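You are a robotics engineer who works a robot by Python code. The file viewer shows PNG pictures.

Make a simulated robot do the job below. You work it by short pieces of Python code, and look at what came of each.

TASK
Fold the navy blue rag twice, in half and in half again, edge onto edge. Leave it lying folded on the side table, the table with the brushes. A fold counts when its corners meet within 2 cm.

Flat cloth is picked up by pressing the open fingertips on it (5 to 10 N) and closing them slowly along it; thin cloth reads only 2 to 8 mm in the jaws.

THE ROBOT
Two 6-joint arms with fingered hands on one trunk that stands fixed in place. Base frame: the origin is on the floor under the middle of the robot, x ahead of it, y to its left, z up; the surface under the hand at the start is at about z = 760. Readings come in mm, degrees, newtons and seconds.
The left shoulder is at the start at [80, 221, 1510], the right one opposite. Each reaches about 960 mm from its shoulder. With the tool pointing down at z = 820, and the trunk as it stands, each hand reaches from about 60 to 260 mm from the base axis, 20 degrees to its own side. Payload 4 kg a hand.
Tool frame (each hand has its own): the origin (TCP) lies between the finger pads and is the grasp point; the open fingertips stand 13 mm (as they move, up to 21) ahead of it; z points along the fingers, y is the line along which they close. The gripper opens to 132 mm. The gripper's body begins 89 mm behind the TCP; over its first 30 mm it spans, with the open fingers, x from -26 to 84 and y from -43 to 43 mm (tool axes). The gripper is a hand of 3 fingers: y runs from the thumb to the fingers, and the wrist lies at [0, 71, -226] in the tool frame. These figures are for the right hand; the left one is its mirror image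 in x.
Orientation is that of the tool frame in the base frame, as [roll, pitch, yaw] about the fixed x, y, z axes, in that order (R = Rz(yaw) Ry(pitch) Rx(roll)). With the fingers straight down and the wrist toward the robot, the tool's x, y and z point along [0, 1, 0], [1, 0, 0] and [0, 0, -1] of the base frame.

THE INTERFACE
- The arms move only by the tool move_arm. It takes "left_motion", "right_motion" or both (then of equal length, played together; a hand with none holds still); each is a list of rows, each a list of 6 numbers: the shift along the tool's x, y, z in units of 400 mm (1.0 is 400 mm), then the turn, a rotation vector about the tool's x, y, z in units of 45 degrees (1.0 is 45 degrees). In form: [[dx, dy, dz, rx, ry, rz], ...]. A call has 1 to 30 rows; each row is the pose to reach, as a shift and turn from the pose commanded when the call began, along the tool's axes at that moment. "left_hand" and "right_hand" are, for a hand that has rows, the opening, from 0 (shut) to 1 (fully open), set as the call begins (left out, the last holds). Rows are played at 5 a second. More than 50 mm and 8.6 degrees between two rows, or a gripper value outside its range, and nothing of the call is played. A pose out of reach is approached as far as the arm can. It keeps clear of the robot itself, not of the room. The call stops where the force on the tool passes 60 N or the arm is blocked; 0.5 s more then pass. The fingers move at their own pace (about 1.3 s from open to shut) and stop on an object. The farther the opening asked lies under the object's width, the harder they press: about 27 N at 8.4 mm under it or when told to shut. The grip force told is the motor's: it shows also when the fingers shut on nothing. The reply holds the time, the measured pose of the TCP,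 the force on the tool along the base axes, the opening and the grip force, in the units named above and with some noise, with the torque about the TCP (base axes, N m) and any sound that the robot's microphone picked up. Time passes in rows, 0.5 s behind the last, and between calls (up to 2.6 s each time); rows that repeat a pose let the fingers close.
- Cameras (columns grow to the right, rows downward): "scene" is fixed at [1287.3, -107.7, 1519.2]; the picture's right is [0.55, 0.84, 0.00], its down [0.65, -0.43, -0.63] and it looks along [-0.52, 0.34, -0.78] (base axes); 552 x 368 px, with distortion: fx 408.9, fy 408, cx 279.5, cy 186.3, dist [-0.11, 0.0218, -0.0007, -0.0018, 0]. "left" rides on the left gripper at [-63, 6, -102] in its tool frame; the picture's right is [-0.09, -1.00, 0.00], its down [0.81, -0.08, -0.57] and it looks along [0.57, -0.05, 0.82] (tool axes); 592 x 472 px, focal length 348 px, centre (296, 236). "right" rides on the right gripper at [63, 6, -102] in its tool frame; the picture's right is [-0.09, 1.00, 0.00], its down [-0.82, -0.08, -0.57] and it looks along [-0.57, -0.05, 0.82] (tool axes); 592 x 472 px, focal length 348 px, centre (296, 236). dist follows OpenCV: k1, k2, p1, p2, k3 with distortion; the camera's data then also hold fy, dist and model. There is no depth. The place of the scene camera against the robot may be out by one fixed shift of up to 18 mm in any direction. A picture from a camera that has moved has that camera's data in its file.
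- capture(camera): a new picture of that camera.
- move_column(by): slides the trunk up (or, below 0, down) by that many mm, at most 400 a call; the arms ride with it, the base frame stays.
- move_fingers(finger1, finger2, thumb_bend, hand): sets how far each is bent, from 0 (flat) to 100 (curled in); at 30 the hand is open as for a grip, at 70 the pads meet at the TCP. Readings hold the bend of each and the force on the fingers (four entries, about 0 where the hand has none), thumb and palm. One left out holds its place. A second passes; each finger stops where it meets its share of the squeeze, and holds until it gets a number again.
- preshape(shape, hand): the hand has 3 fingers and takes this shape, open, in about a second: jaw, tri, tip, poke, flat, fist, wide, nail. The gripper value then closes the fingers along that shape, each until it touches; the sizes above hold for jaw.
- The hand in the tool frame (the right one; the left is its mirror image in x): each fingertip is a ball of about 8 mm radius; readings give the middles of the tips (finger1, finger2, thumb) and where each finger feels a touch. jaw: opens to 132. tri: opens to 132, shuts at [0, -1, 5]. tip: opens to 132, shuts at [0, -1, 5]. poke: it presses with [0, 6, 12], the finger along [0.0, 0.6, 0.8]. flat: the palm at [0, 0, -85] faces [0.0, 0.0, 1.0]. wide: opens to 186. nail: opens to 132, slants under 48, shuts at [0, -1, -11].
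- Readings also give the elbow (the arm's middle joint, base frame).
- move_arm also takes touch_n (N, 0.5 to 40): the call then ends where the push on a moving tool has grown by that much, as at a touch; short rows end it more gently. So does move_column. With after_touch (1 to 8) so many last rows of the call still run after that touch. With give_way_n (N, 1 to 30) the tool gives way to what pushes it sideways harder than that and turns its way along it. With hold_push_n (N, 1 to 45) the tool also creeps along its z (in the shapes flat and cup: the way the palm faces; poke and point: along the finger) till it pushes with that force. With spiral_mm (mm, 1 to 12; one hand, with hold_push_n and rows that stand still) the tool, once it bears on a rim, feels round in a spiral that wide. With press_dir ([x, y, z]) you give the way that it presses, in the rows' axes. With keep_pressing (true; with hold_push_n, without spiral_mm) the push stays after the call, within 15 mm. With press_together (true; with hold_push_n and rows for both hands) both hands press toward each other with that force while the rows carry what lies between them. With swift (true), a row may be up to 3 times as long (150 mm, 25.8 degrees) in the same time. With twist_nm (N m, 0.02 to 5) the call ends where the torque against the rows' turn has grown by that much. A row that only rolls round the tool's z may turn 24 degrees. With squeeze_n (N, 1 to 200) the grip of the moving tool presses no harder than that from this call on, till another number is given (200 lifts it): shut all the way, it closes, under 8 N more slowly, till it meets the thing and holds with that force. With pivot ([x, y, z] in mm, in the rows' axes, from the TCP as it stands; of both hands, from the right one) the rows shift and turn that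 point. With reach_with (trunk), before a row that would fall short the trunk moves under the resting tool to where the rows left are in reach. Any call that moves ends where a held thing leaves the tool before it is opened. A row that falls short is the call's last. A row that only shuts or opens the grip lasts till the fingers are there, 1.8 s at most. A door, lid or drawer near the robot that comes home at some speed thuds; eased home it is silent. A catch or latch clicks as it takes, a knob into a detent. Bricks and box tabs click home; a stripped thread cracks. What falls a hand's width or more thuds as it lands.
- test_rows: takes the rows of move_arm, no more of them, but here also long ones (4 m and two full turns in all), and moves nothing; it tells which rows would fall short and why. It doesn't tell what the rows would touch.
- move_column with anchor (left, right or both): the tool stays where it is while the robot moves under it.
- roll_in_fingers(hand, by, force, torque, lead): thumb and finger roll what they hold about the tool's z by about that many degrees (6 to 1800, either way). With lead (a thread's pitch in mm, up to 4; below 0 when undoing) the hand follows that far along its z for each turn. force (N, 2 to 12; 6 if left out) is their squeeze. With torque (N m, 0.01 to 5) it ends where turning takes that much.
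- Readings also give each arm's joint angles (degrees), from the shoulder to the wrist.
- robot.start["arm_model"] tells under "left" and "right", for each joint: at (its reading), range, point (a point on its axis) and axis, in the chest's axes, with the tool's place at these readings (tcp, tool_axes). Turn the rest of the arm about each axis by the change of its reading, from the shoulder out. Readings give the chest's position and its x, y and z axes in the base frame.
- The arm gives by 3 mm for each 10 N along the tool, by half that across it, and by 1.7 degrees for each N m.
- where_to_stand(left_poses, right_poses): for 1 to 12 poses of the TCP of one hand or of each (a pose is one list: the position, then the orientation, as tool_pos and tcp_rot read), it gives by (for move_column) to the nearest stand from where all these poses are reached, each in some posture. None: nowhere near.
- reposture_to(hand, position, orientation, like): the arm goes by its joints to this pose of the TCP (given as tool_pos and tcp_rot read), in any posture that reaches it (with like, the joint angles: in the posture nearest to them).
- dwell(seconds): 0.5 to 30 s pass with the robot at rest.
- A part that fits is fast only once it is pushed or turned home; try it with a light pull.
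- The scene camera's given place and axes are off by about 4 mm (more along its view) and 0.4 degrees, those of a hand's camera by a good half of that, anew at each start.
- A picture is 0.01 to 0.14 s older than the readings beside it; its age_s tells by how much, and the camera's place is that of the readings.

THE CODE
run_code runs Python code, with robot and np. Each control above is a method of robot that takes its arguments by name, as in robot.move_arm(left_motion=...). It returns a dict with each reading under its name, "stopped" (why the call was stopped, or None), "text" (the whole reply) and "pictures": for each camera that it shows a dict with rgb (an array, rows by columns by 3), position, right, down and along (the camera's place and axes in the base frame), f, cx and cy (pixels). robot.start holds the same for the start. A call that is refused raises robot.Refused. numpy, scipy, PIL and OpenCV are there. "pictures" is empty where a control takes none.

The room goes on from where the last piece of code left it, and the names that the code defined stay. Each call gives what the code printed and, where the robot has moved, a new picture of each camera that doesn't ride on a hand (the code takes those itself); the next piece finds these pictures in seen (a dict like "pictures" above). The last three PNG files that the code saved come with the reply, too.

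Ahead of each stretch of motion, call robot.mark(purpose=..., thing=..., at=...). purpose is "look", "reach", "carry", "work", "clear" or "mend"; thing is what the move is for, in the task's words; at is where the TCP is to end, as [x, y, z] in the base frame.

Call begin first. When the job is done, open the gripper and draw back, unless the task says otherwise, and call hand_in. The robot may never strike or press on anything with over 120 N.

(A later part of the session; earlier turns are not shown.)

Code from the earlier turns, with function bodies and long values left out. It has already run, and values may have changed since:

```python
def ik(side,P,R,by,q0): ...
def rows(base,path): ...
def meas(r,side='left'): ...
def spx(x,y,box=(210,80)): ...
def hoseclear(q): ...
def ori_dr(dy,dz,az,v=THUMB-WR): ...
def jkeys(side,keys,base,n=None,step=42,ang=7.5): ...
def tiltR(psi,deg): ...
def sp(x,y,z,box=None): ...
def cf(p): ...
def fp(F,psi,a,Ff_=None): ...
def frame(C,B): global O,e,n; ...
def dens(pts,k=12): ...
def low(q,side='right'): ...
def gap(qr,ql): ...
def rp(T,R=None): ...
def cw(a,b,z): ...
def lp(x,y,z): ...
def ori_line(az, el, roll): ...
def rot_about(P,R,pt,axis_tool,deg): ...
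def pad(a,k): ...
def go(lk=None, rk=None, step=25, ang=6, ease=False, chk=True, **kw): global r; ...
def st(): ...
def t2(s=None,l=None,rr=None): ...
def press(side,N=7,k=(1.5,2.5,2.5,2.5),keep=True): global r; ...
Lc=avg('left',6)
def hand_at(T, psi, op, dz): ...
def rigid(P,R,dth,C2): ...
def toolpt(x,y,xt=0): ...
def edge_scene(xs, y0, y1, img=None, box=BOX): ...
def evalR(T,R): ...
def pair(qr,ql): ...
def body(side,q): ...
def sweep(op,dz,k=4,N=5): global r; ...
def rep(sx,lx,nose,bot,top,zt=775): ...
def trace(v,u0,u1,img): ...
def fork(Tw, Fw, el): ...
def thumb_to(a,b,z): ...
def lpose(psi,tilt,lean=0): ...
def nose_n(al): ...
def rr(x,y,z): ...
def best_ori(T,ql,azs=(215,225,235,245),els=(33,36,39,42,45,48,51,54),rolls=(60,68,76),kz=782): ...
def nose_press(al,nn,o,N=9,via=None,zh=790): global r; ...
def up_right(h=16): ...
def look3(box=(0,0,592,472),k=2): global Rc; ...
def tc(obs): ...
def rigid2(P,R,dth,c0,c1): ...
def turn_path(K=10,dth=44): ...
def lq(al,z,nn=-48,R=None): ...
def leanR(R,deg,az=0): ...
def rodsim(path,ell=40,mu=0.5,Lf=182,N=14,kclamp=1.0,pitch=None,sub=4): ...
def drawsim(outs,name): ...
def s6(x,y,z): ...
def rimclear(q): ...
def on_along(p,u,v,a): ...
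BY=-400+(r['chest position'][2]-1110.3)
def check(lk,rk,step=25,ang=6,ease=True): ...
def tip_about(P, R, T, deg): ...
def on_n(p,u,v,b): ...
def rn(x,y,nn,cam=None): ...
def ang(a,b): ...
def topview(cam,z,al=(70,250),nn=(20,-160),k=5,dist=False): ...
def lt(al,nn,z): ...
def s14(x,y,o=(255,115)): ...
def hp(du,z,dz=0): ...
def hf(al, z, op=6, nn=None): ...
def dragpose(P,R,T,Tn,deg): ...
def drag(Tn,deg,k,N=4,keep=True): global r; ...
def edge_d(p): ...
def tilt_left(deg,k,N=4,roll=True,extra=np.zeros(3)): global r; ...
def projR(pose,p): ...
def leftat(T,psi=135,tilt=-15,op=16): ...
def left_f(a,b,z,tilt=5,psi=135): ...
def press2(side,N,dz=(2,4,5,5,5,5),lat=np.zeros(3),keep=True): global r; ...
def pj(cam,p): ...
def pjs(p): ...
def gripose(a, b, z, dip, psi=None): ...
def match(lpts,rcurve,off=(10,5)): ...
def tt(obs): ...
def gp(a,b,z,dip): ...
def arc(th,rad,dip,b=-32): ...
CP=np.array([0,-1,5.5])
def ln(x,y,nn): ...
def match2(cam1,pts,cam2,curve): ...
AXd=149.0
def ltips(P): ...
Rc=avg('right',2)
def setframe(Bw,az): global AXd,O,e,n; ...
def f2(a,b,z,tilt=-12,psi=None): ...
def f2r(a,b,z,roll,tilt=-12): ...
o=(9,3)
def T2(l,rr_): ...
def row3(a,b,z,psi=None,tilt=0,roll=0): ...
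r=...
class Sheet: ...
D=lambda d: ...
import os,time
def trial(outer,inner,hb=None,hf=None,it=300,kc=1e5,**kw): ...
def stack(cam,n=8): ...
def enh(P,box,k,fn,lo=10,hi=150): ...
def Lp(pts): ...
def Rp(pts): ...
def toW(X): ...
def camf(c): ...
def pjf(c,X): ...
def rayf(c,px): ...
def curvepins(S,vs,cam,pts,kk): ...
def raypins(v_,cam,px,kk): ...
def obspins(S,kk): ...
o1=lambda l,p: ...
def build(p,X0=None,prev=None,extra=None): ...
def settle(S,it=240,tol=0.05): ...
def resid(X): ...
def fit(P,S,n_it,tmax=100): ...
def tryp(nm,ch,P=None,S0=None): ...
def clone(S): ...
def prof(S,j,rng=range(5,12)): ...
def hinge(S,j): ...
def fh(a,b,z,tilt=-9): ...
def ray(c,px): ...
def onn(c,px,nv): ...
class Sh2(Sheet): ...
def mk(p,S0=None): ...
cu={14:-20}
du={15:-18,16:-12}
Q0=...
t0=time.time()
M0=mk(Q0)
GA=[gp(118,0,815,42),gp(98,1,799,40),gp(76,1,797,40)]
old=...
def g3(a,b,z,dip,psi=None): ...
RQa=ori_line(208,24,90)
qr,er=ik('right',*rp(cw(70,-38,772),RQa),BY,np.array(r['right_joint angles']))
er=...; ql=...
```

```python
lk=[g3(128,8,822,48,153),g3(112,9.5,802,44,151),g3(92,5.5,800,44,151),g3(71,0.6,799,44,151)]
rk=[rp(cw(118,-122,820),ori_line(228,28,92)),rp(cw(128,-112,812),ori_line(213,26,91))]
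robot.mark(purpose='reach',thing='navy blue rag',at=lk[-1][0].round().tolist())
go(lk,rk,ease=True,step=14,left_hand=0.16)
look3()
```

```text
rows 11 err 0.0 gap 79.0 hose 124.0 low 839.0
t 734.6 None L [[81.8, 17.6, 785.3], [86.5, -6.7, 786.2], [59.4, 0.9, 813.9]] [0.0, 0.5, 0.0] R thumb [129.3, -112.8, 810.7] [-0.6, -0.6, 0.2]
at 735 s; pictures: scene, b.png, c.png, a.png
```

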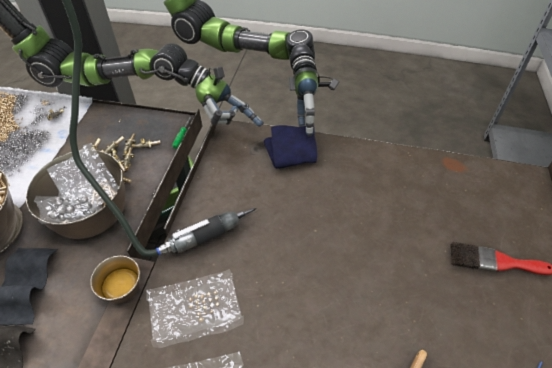

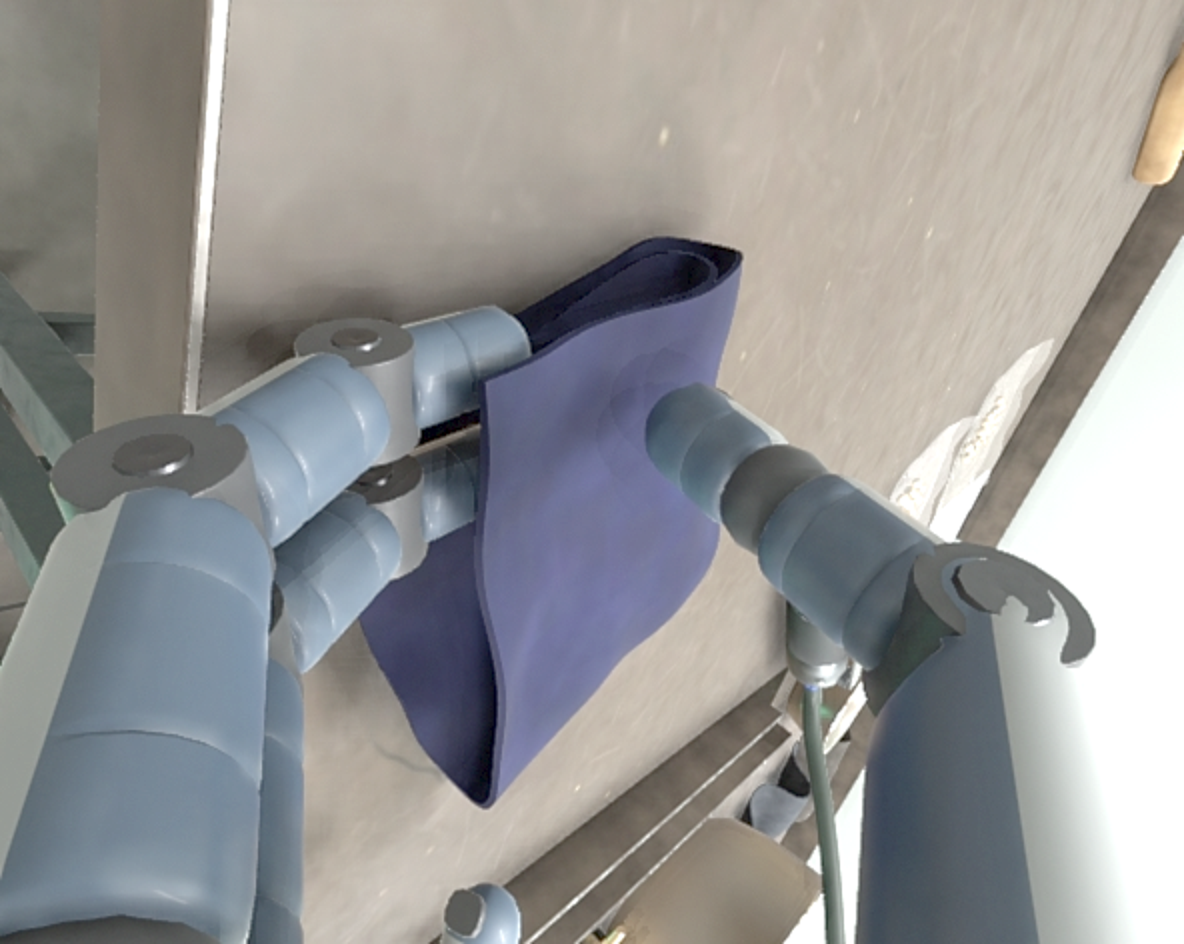

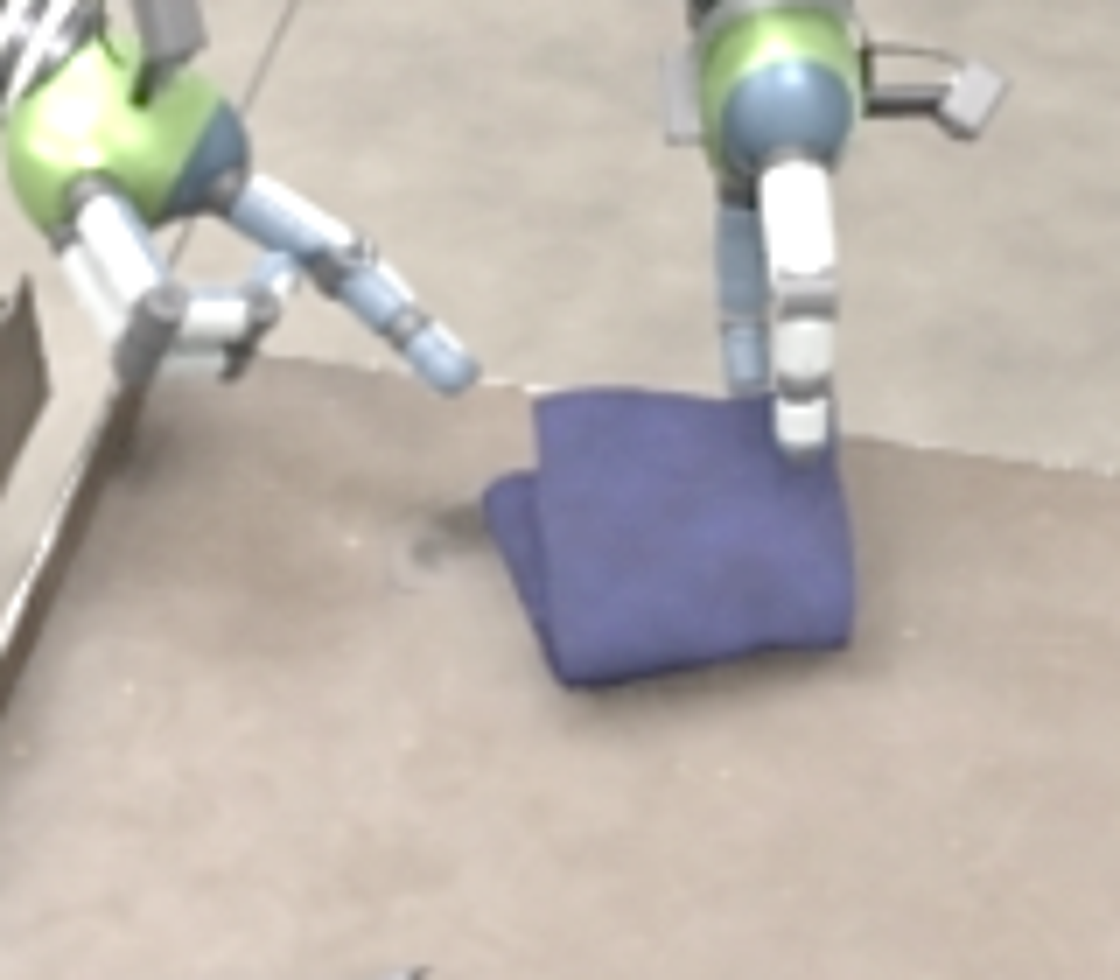

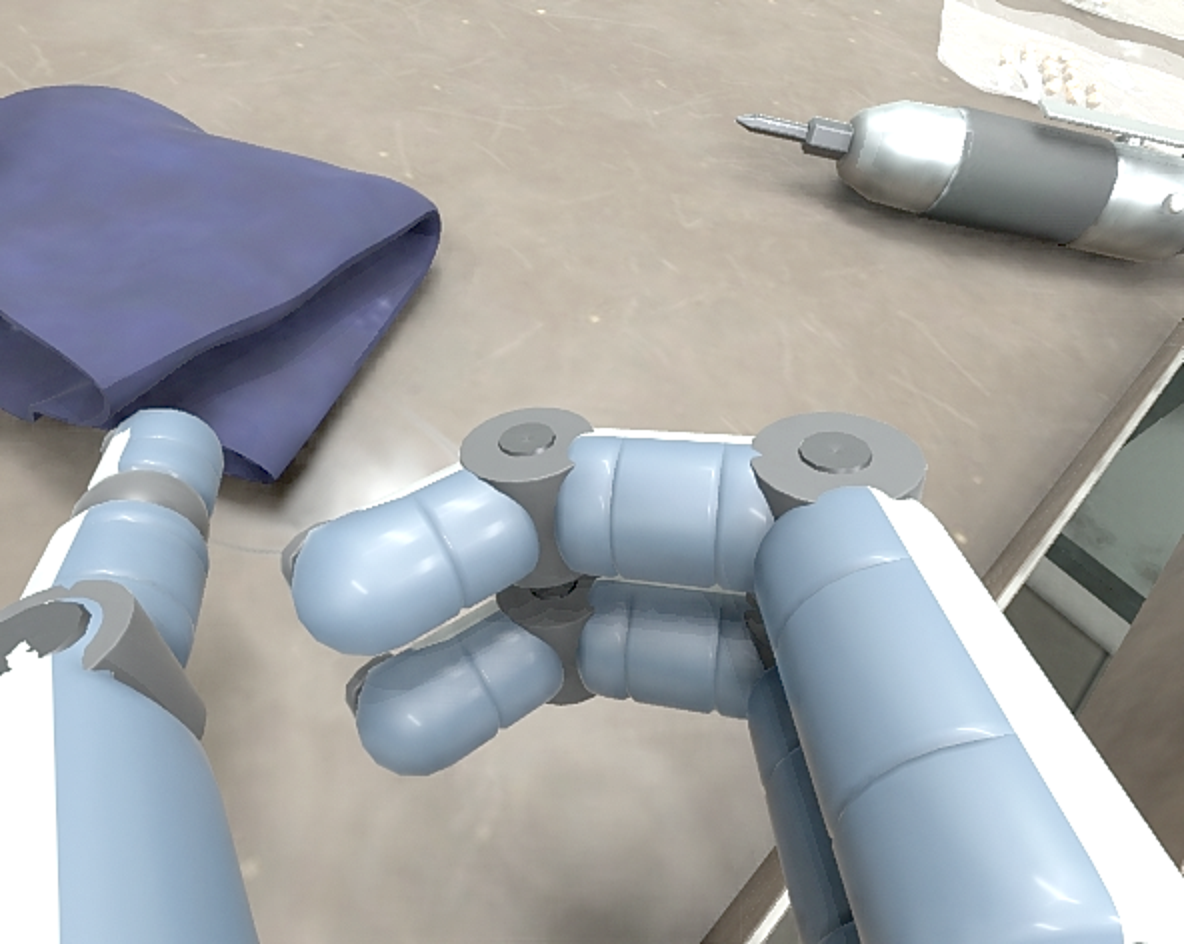

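```python
Ls=stack('left',8); enh(Ls,(235,105,385,200),8,'b.png',0,130)
print('base',[lp(x,y,763).tolist() for x,y in ((520,312),(580,278),(630,247))])
print('outer',[onn(Lc,p_,v_)[[0,2]].tolist() for p_,v_ in (((630,247),2),((655,238),1.5),((700,243),0.5),((741,254),-1.5),((733,272),0),((700,293),2.5),((660,305),5),((610,317),8.5),((570,335),11.5),((530,358),15),((485,380),21))])
```

```text
base [[57.2, 2.0, 763.0], [38.7, 2.3, 763.0], [21.6, 3.2, 763.0]]
outer [[19.7, 761.3], [11.4, 762.2], [5.0, 771.4], [0.2, 780.5], [11.2, 786.0], [27.2, 788.6], [39.8, 787.9], [53.9, 787.1], [66.5, 789.1], [79.3, 793.1], [92.7, 799.3]]
at 735 s; pictures: b.png
```

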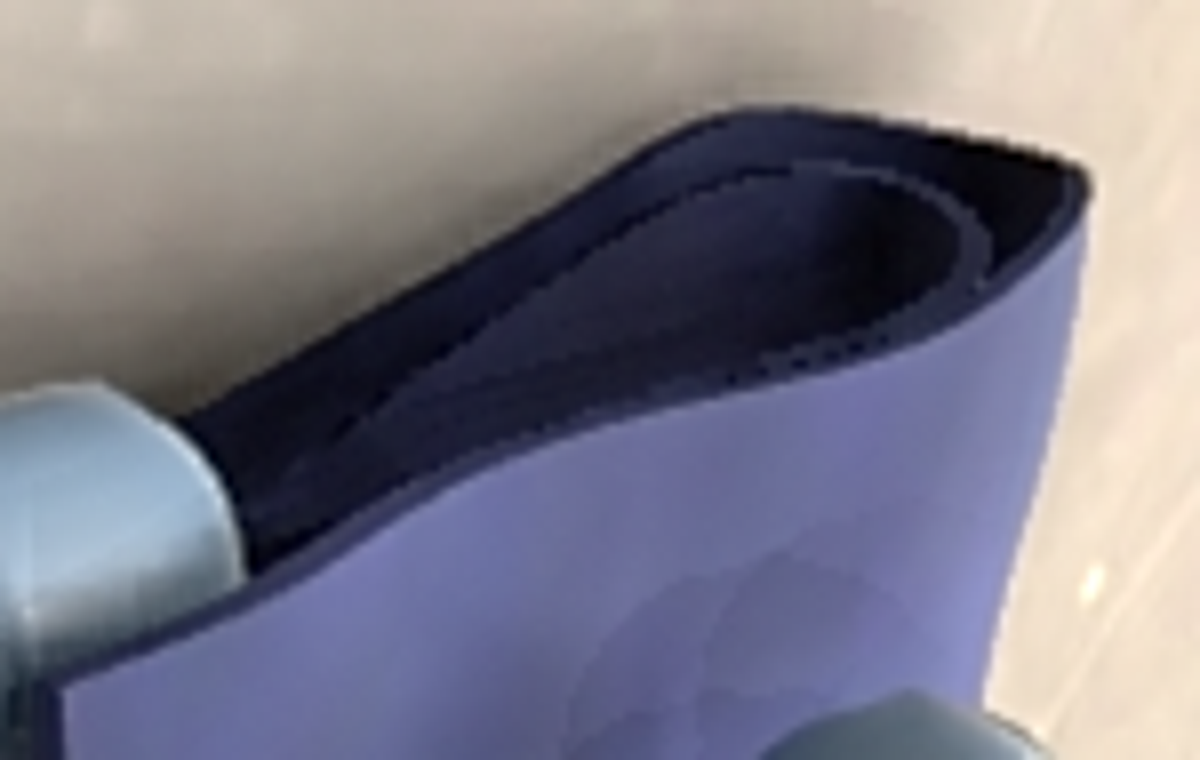

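```python
robot.mark(purpose='mend',thing='navy blue rag',at=g3(22,-10,846,24,156)[0].round().tolist())
P=g3(71.5,-2.5,796,44,151); b_=meas(r,'left')
r=robot.move_arm(left_motion=rows(b_,[P]*5),left_hand=0.0,squeeze_n=10); st(); print(r['left_grip_width'],r['left_finger forces'],r['left_fingertips'])
look3()
```

```text
t 736.1 None L [[73.4, 8.4, 792.3], [78.5, -15.3, 791.0], [67.8, -5.4, 801.8]] [-0.3, 0.0, -0.3] R thumb [128.8, -113.1, 811.0] [-0.5, 0.1, -0.2]
0.0 [0.0, 0.1, 0.0, 0.0, 0.0, 0.0] [[-11.9, 5.7, 6.0], [12.3, 6.6, 6.8], [0.3, -7.0, 5.4]]
at 736 s; pictures: scene, b.png, c.png, a.png
```

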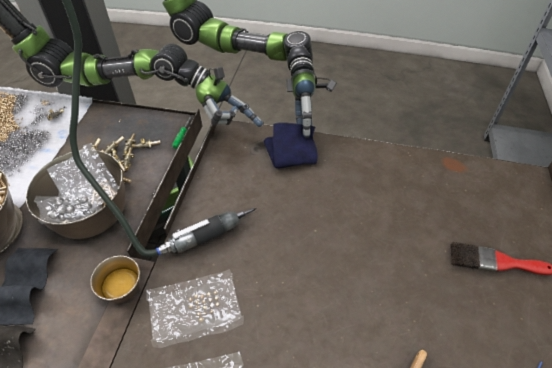

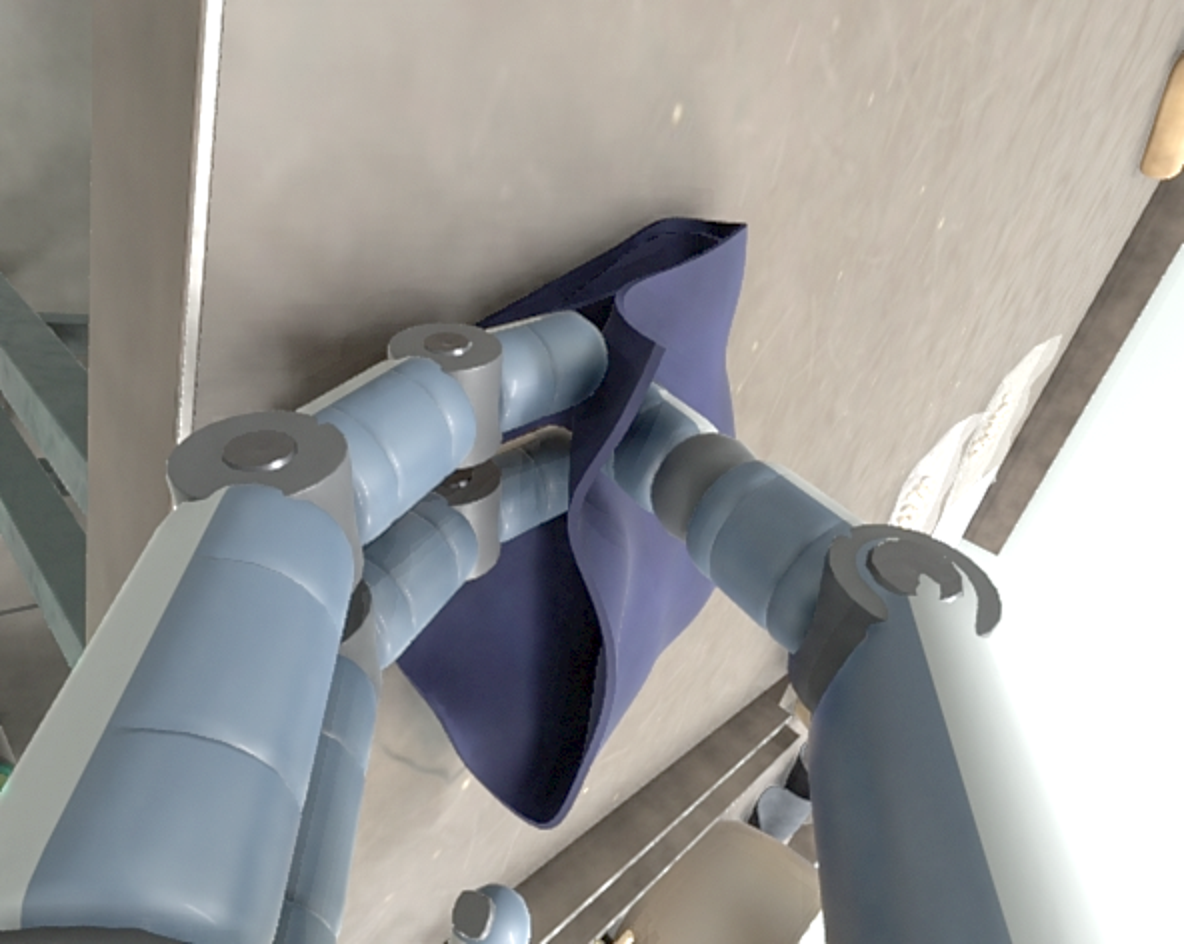

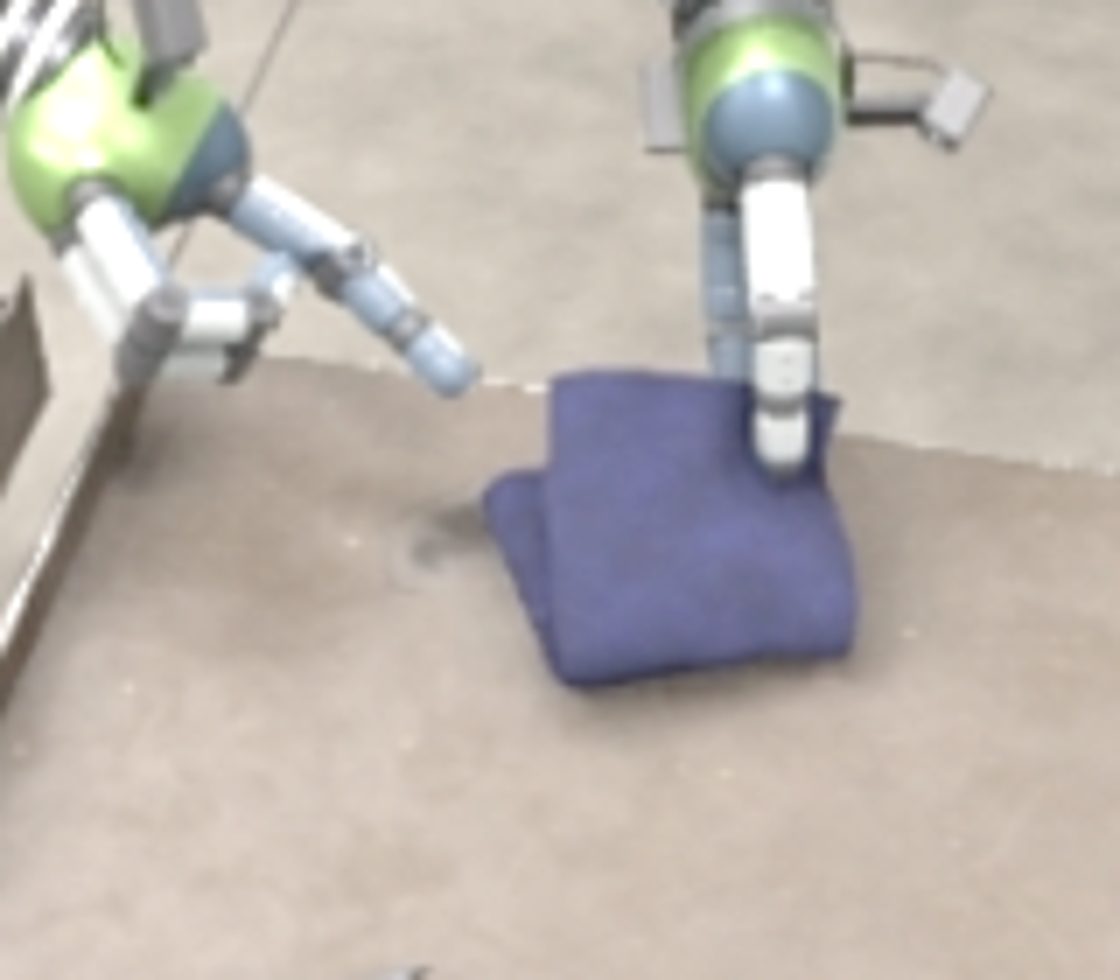

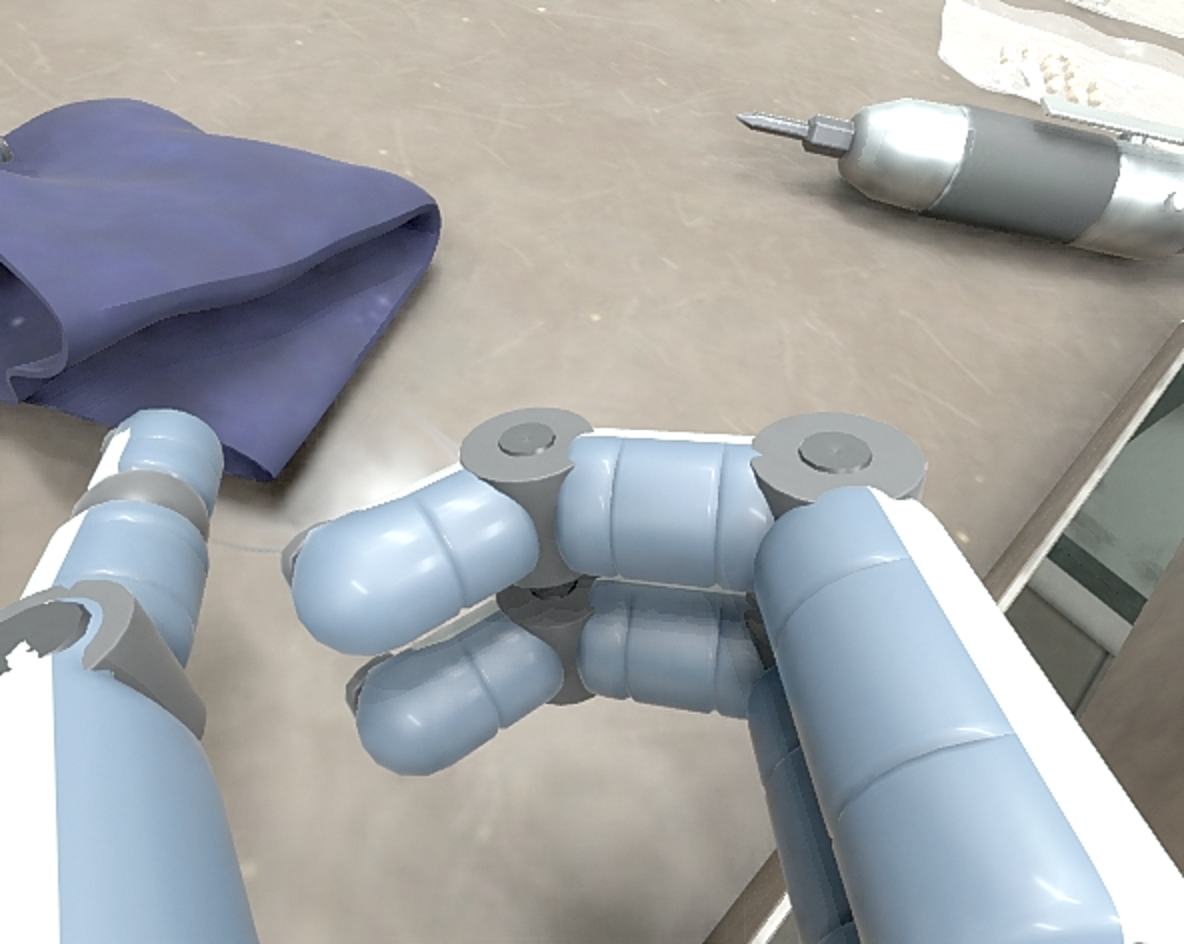

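```python
c_=robot.capture(camera='left'); print([k for k in c_]); print({k:c_[k] for k in c_ if k.startswith('left_') and 'joint' not in k}); print(c_['text'][:1200])
look3()
```

```text
['stopped', 'text', 'taken', 'pictures']
{}
taken
at 736 s; pictures: b.png, c.png, a.png
```

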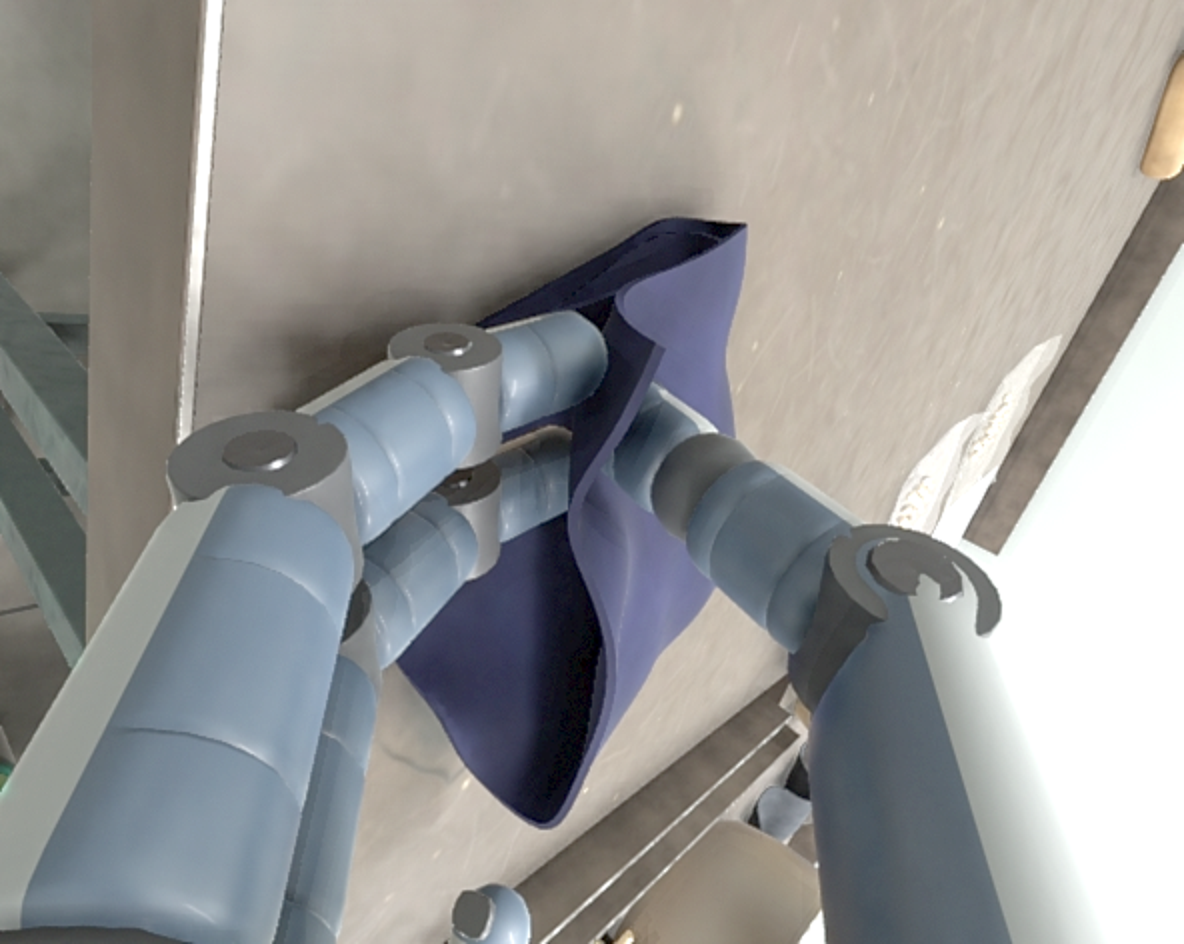

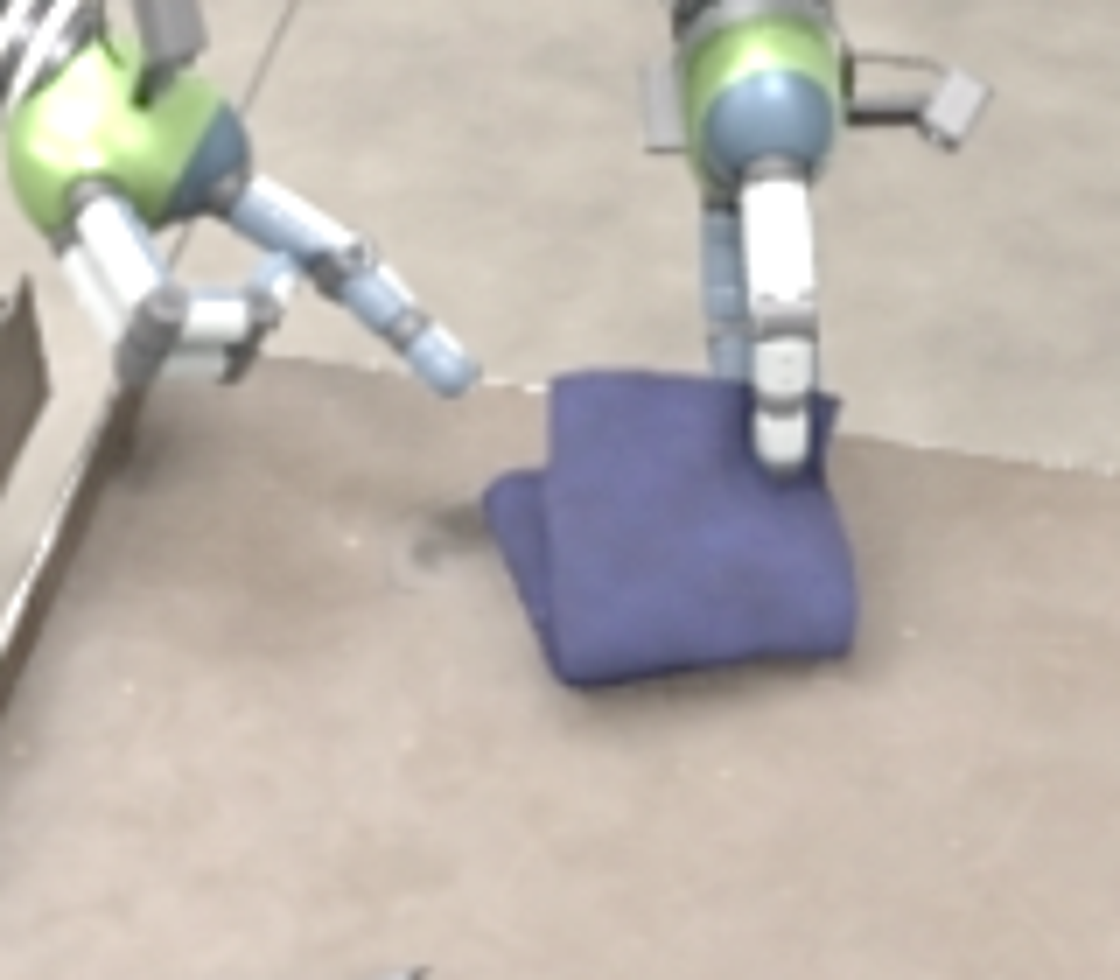

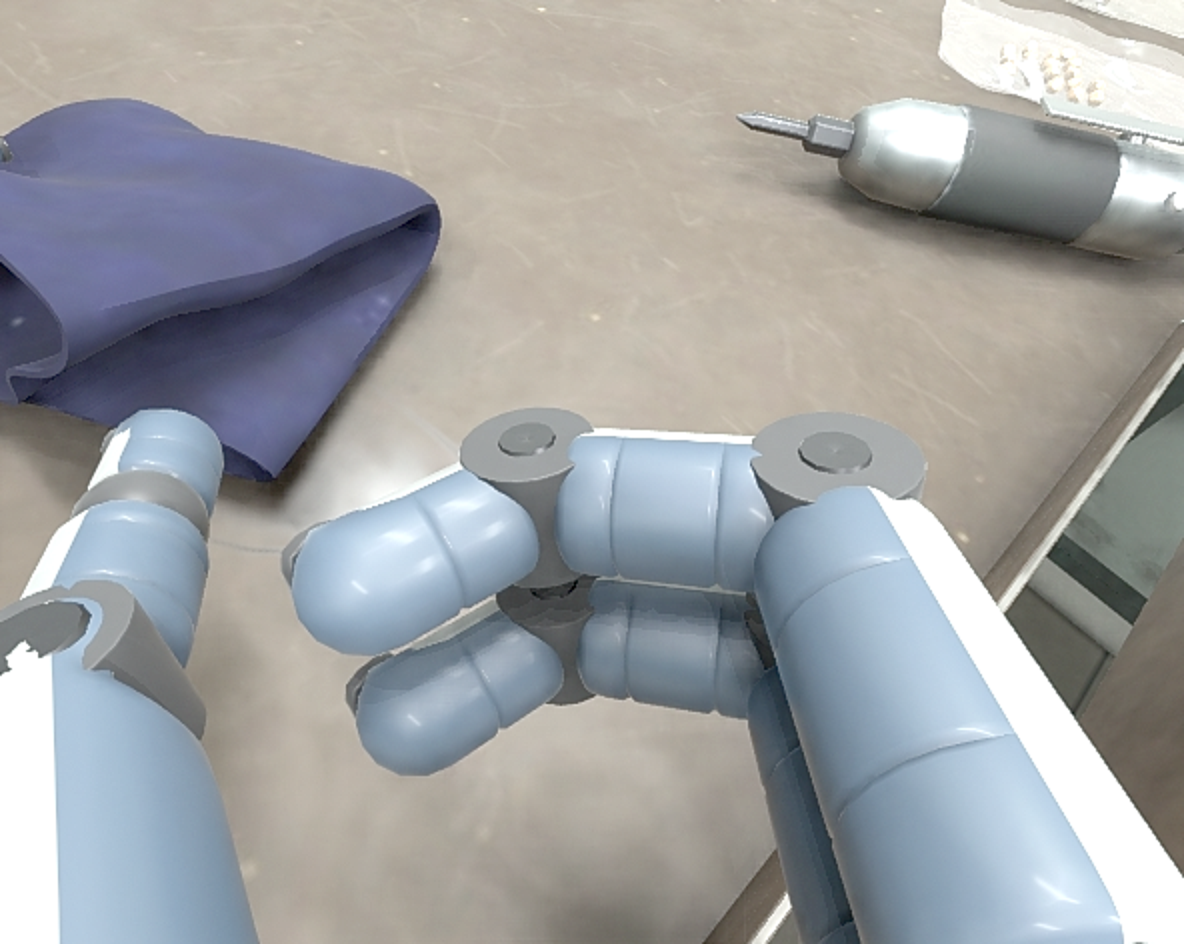

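```python
lk=[g3(64,-4,816,36,152),g3(46,-7,835,29,154),g3(20,-10,847,24,156)]
go(lk,None,ease=True,step=14); print(r['left_grip_width'],r['left_finger forces'],r['left_fingertips'])
look3()
```

```text
rows 8 err 0.0 gap 86.0 hose 241.0 low 840.0
t 738.3 None L [[22.1, 2.1, 839.2], [24.7, -21.7, 837.3], [19.0, -10.2, 850.2]] [0.2, 0.3, 0.3] R thumb [128.8, -113.1, 811.0] [-0.3, -0.5, 0.0]
0.0 [0.0, 0.0, 0.0, 0.0, 0.0, 0.1] [[-11.6, 4.9, 5.7], [12.3, 6.6, 6.8], [0.2, -7.0, 5.4]]
at 738 s; pictures: scene, b.png, c.png, a.png
```

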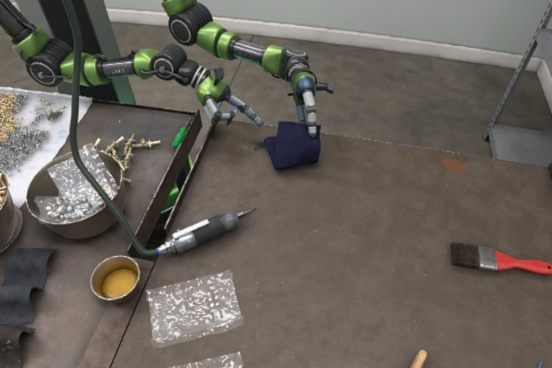

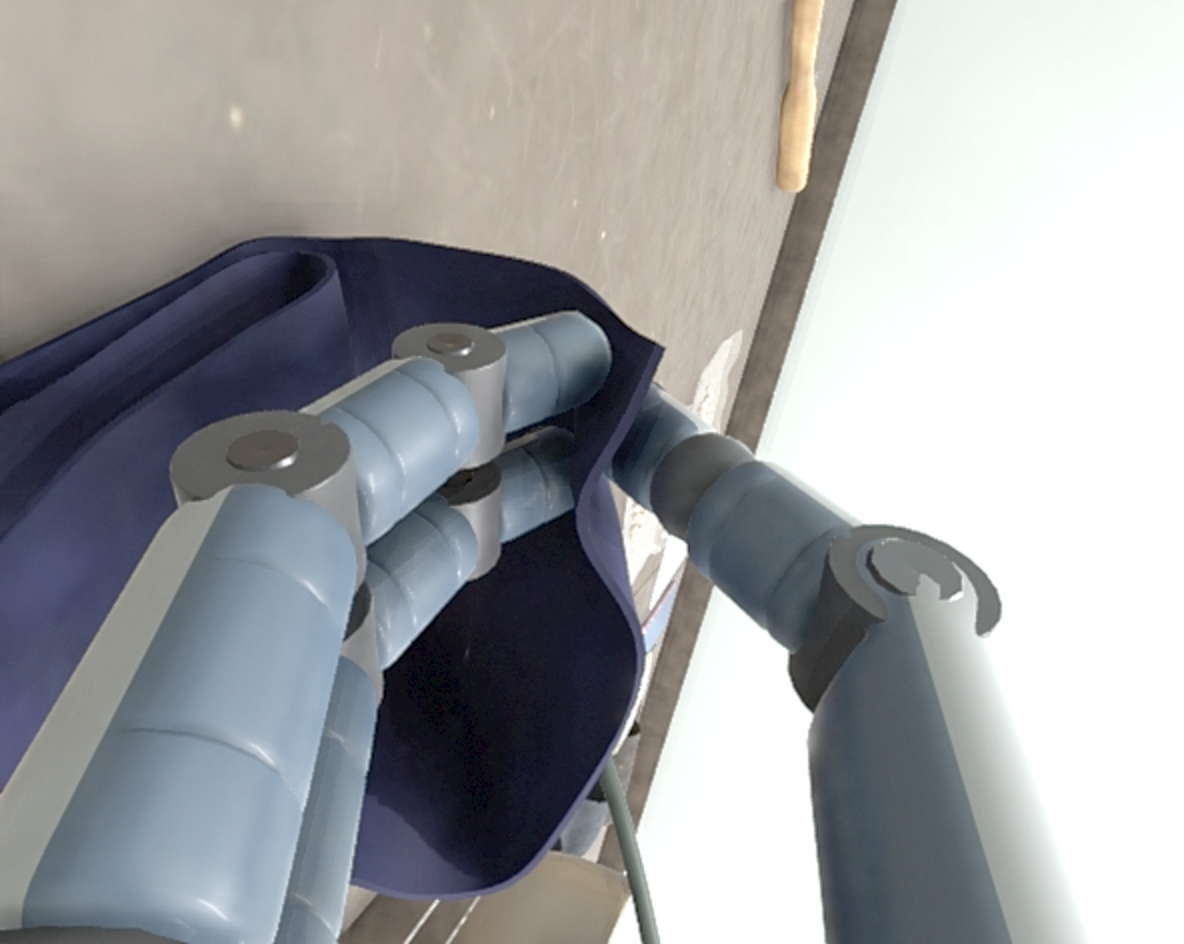

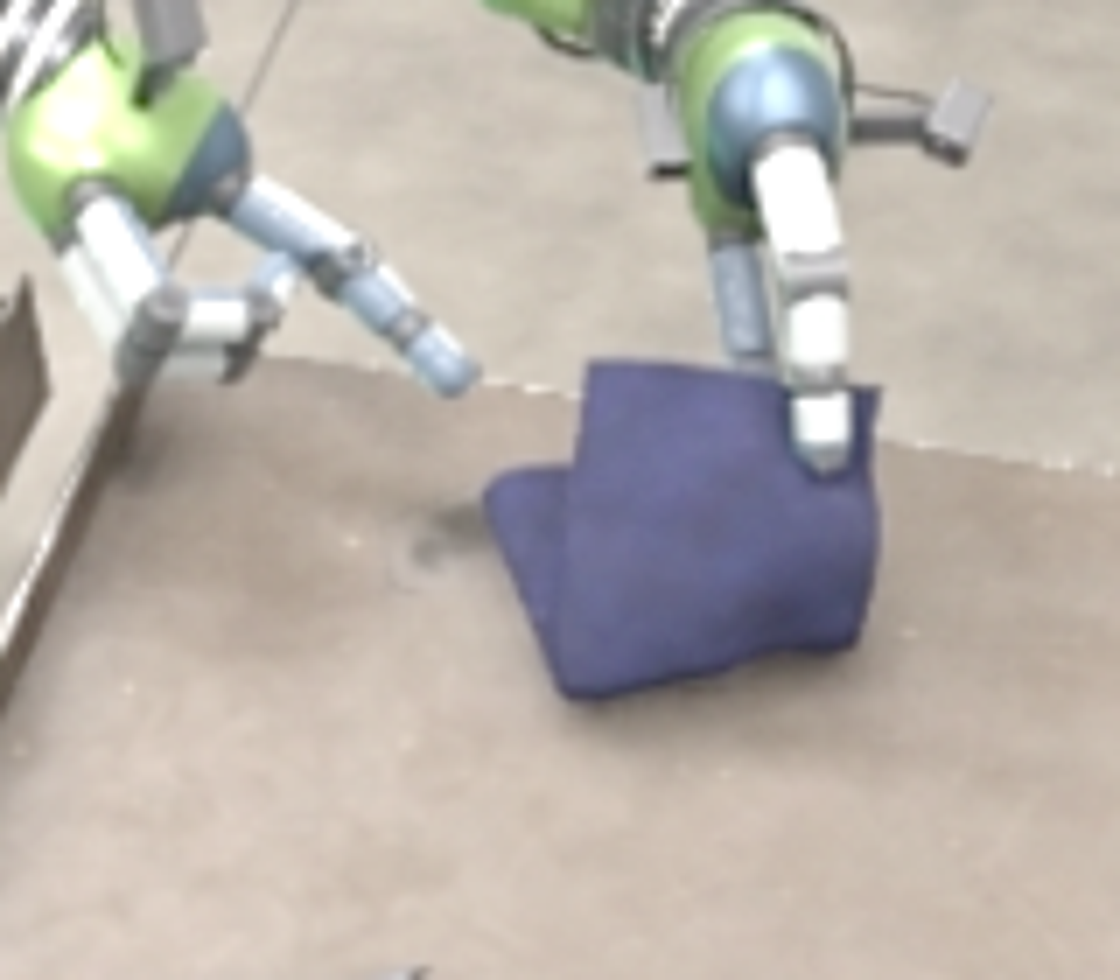

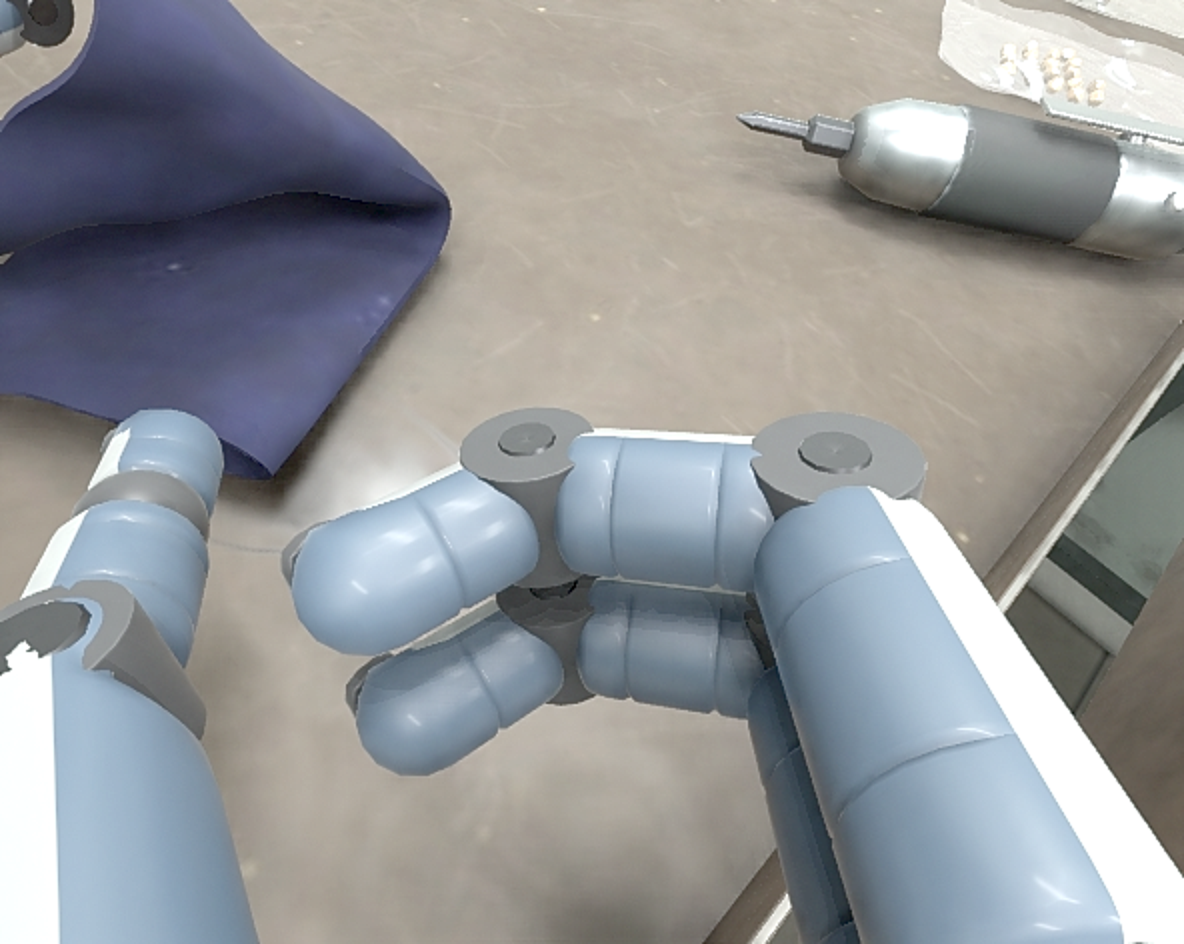

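```python
for p_ in ((70,-38,766),(80,-45,766),(90,-40,766),(60,-50,768),(100,-30,766),(114,0,763)): print(p_,pj(Rc,cw(*p_))-o)
print('cam',cf(Rc['position']),cf(Lc['position']))
print('sil on A',[rr(x+o[0],y+o[1],766).tolist() for x,y in ((2,255),(60,232),(150,222),(230,203),(300,192),(400,205))])
print('D free L',[[onn(Lc,p_,v_).tolist() for v_ in (-3,-8)] for p_ in ((335,275),(250,325),(150,395),(60,480),(2,540))])
print('NR',t2(s=(588,360),l=(515,882)))
```

```text
(70, -38, 766) [129. 303.]
(80, -45, 766) [127. 334.]
(90, -40, 766) [ 85. 352.]
(60, -50, 768) [187. 291.]
(100, -30, 766) [ 23. 364.]
(114, 0, 763) [-117.  368.]
cam [ 178.8 -186.9  926.1] [112.7  65.1 881.9]
sil on A [[69.9, 2.8, 766.0], [54.5, -3.3, 766.0], [38.3, -21.4, 766.0], [18.4, -35.8, 766.0], [2.0, -51.2, 766.0], [-9.2, -82.7, 766.0]]
D free L [[[9.8, -3.0, 779.5], [2.2, -8.0, 772.0]], [[33.3, -3.0, 779.5], [27.4, -8.0, 772.0]], [[57.1, -3.0, 782.0], [53.1, -8.0, 774.6]], [[76.9, -3.0, 787.9], [74.2, -8.0, 781.0]], [[87.5, -3.0, 791.8], [85.7, -8.0, 785.2]]]
NR ([74.4, -75.2, 855.7], 0.4)
at 738 s; pictures: none, as the robot has not moved
```

```python
rk=[rp(cw(110,-86,798),RQa),rp(cw(87,-60,788),RQa),rp(cw(68,-40,781),RQa)]
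robot.mark(purpose='work',thing='navy blue rag',at=rk[-1][0].round().tolist())
if go(None,rk,ease=True,step=18):
    press2('right',8,dz=(4,7,10,10,10))
look3()
```

```text
rows 8 err 0.0 gap 29.0 hose 233.0 low 844.0
t 740.6 None L [[22.0, 2.0, 839.3], [24.7, -21.8, 837.3], [19.0, -10.3, 850.3]] [-0.3, 0.6, -0.2] R thumb [68.3, -38.9, 779.5] [0.6, 0.1, 0.0]
t 742.0 None L [[22.2, 1.8, 839.6], [24.8, -21.9, 837.6], [19.2, -10.4, 850.6]] [-0.2, -1.0, -0.2] R thumb [67.5, -37.9, 771.7] [-0.8, -0.5, 8.5]
at 742 s; pictures: scene, b.png, c.png, a.png
```

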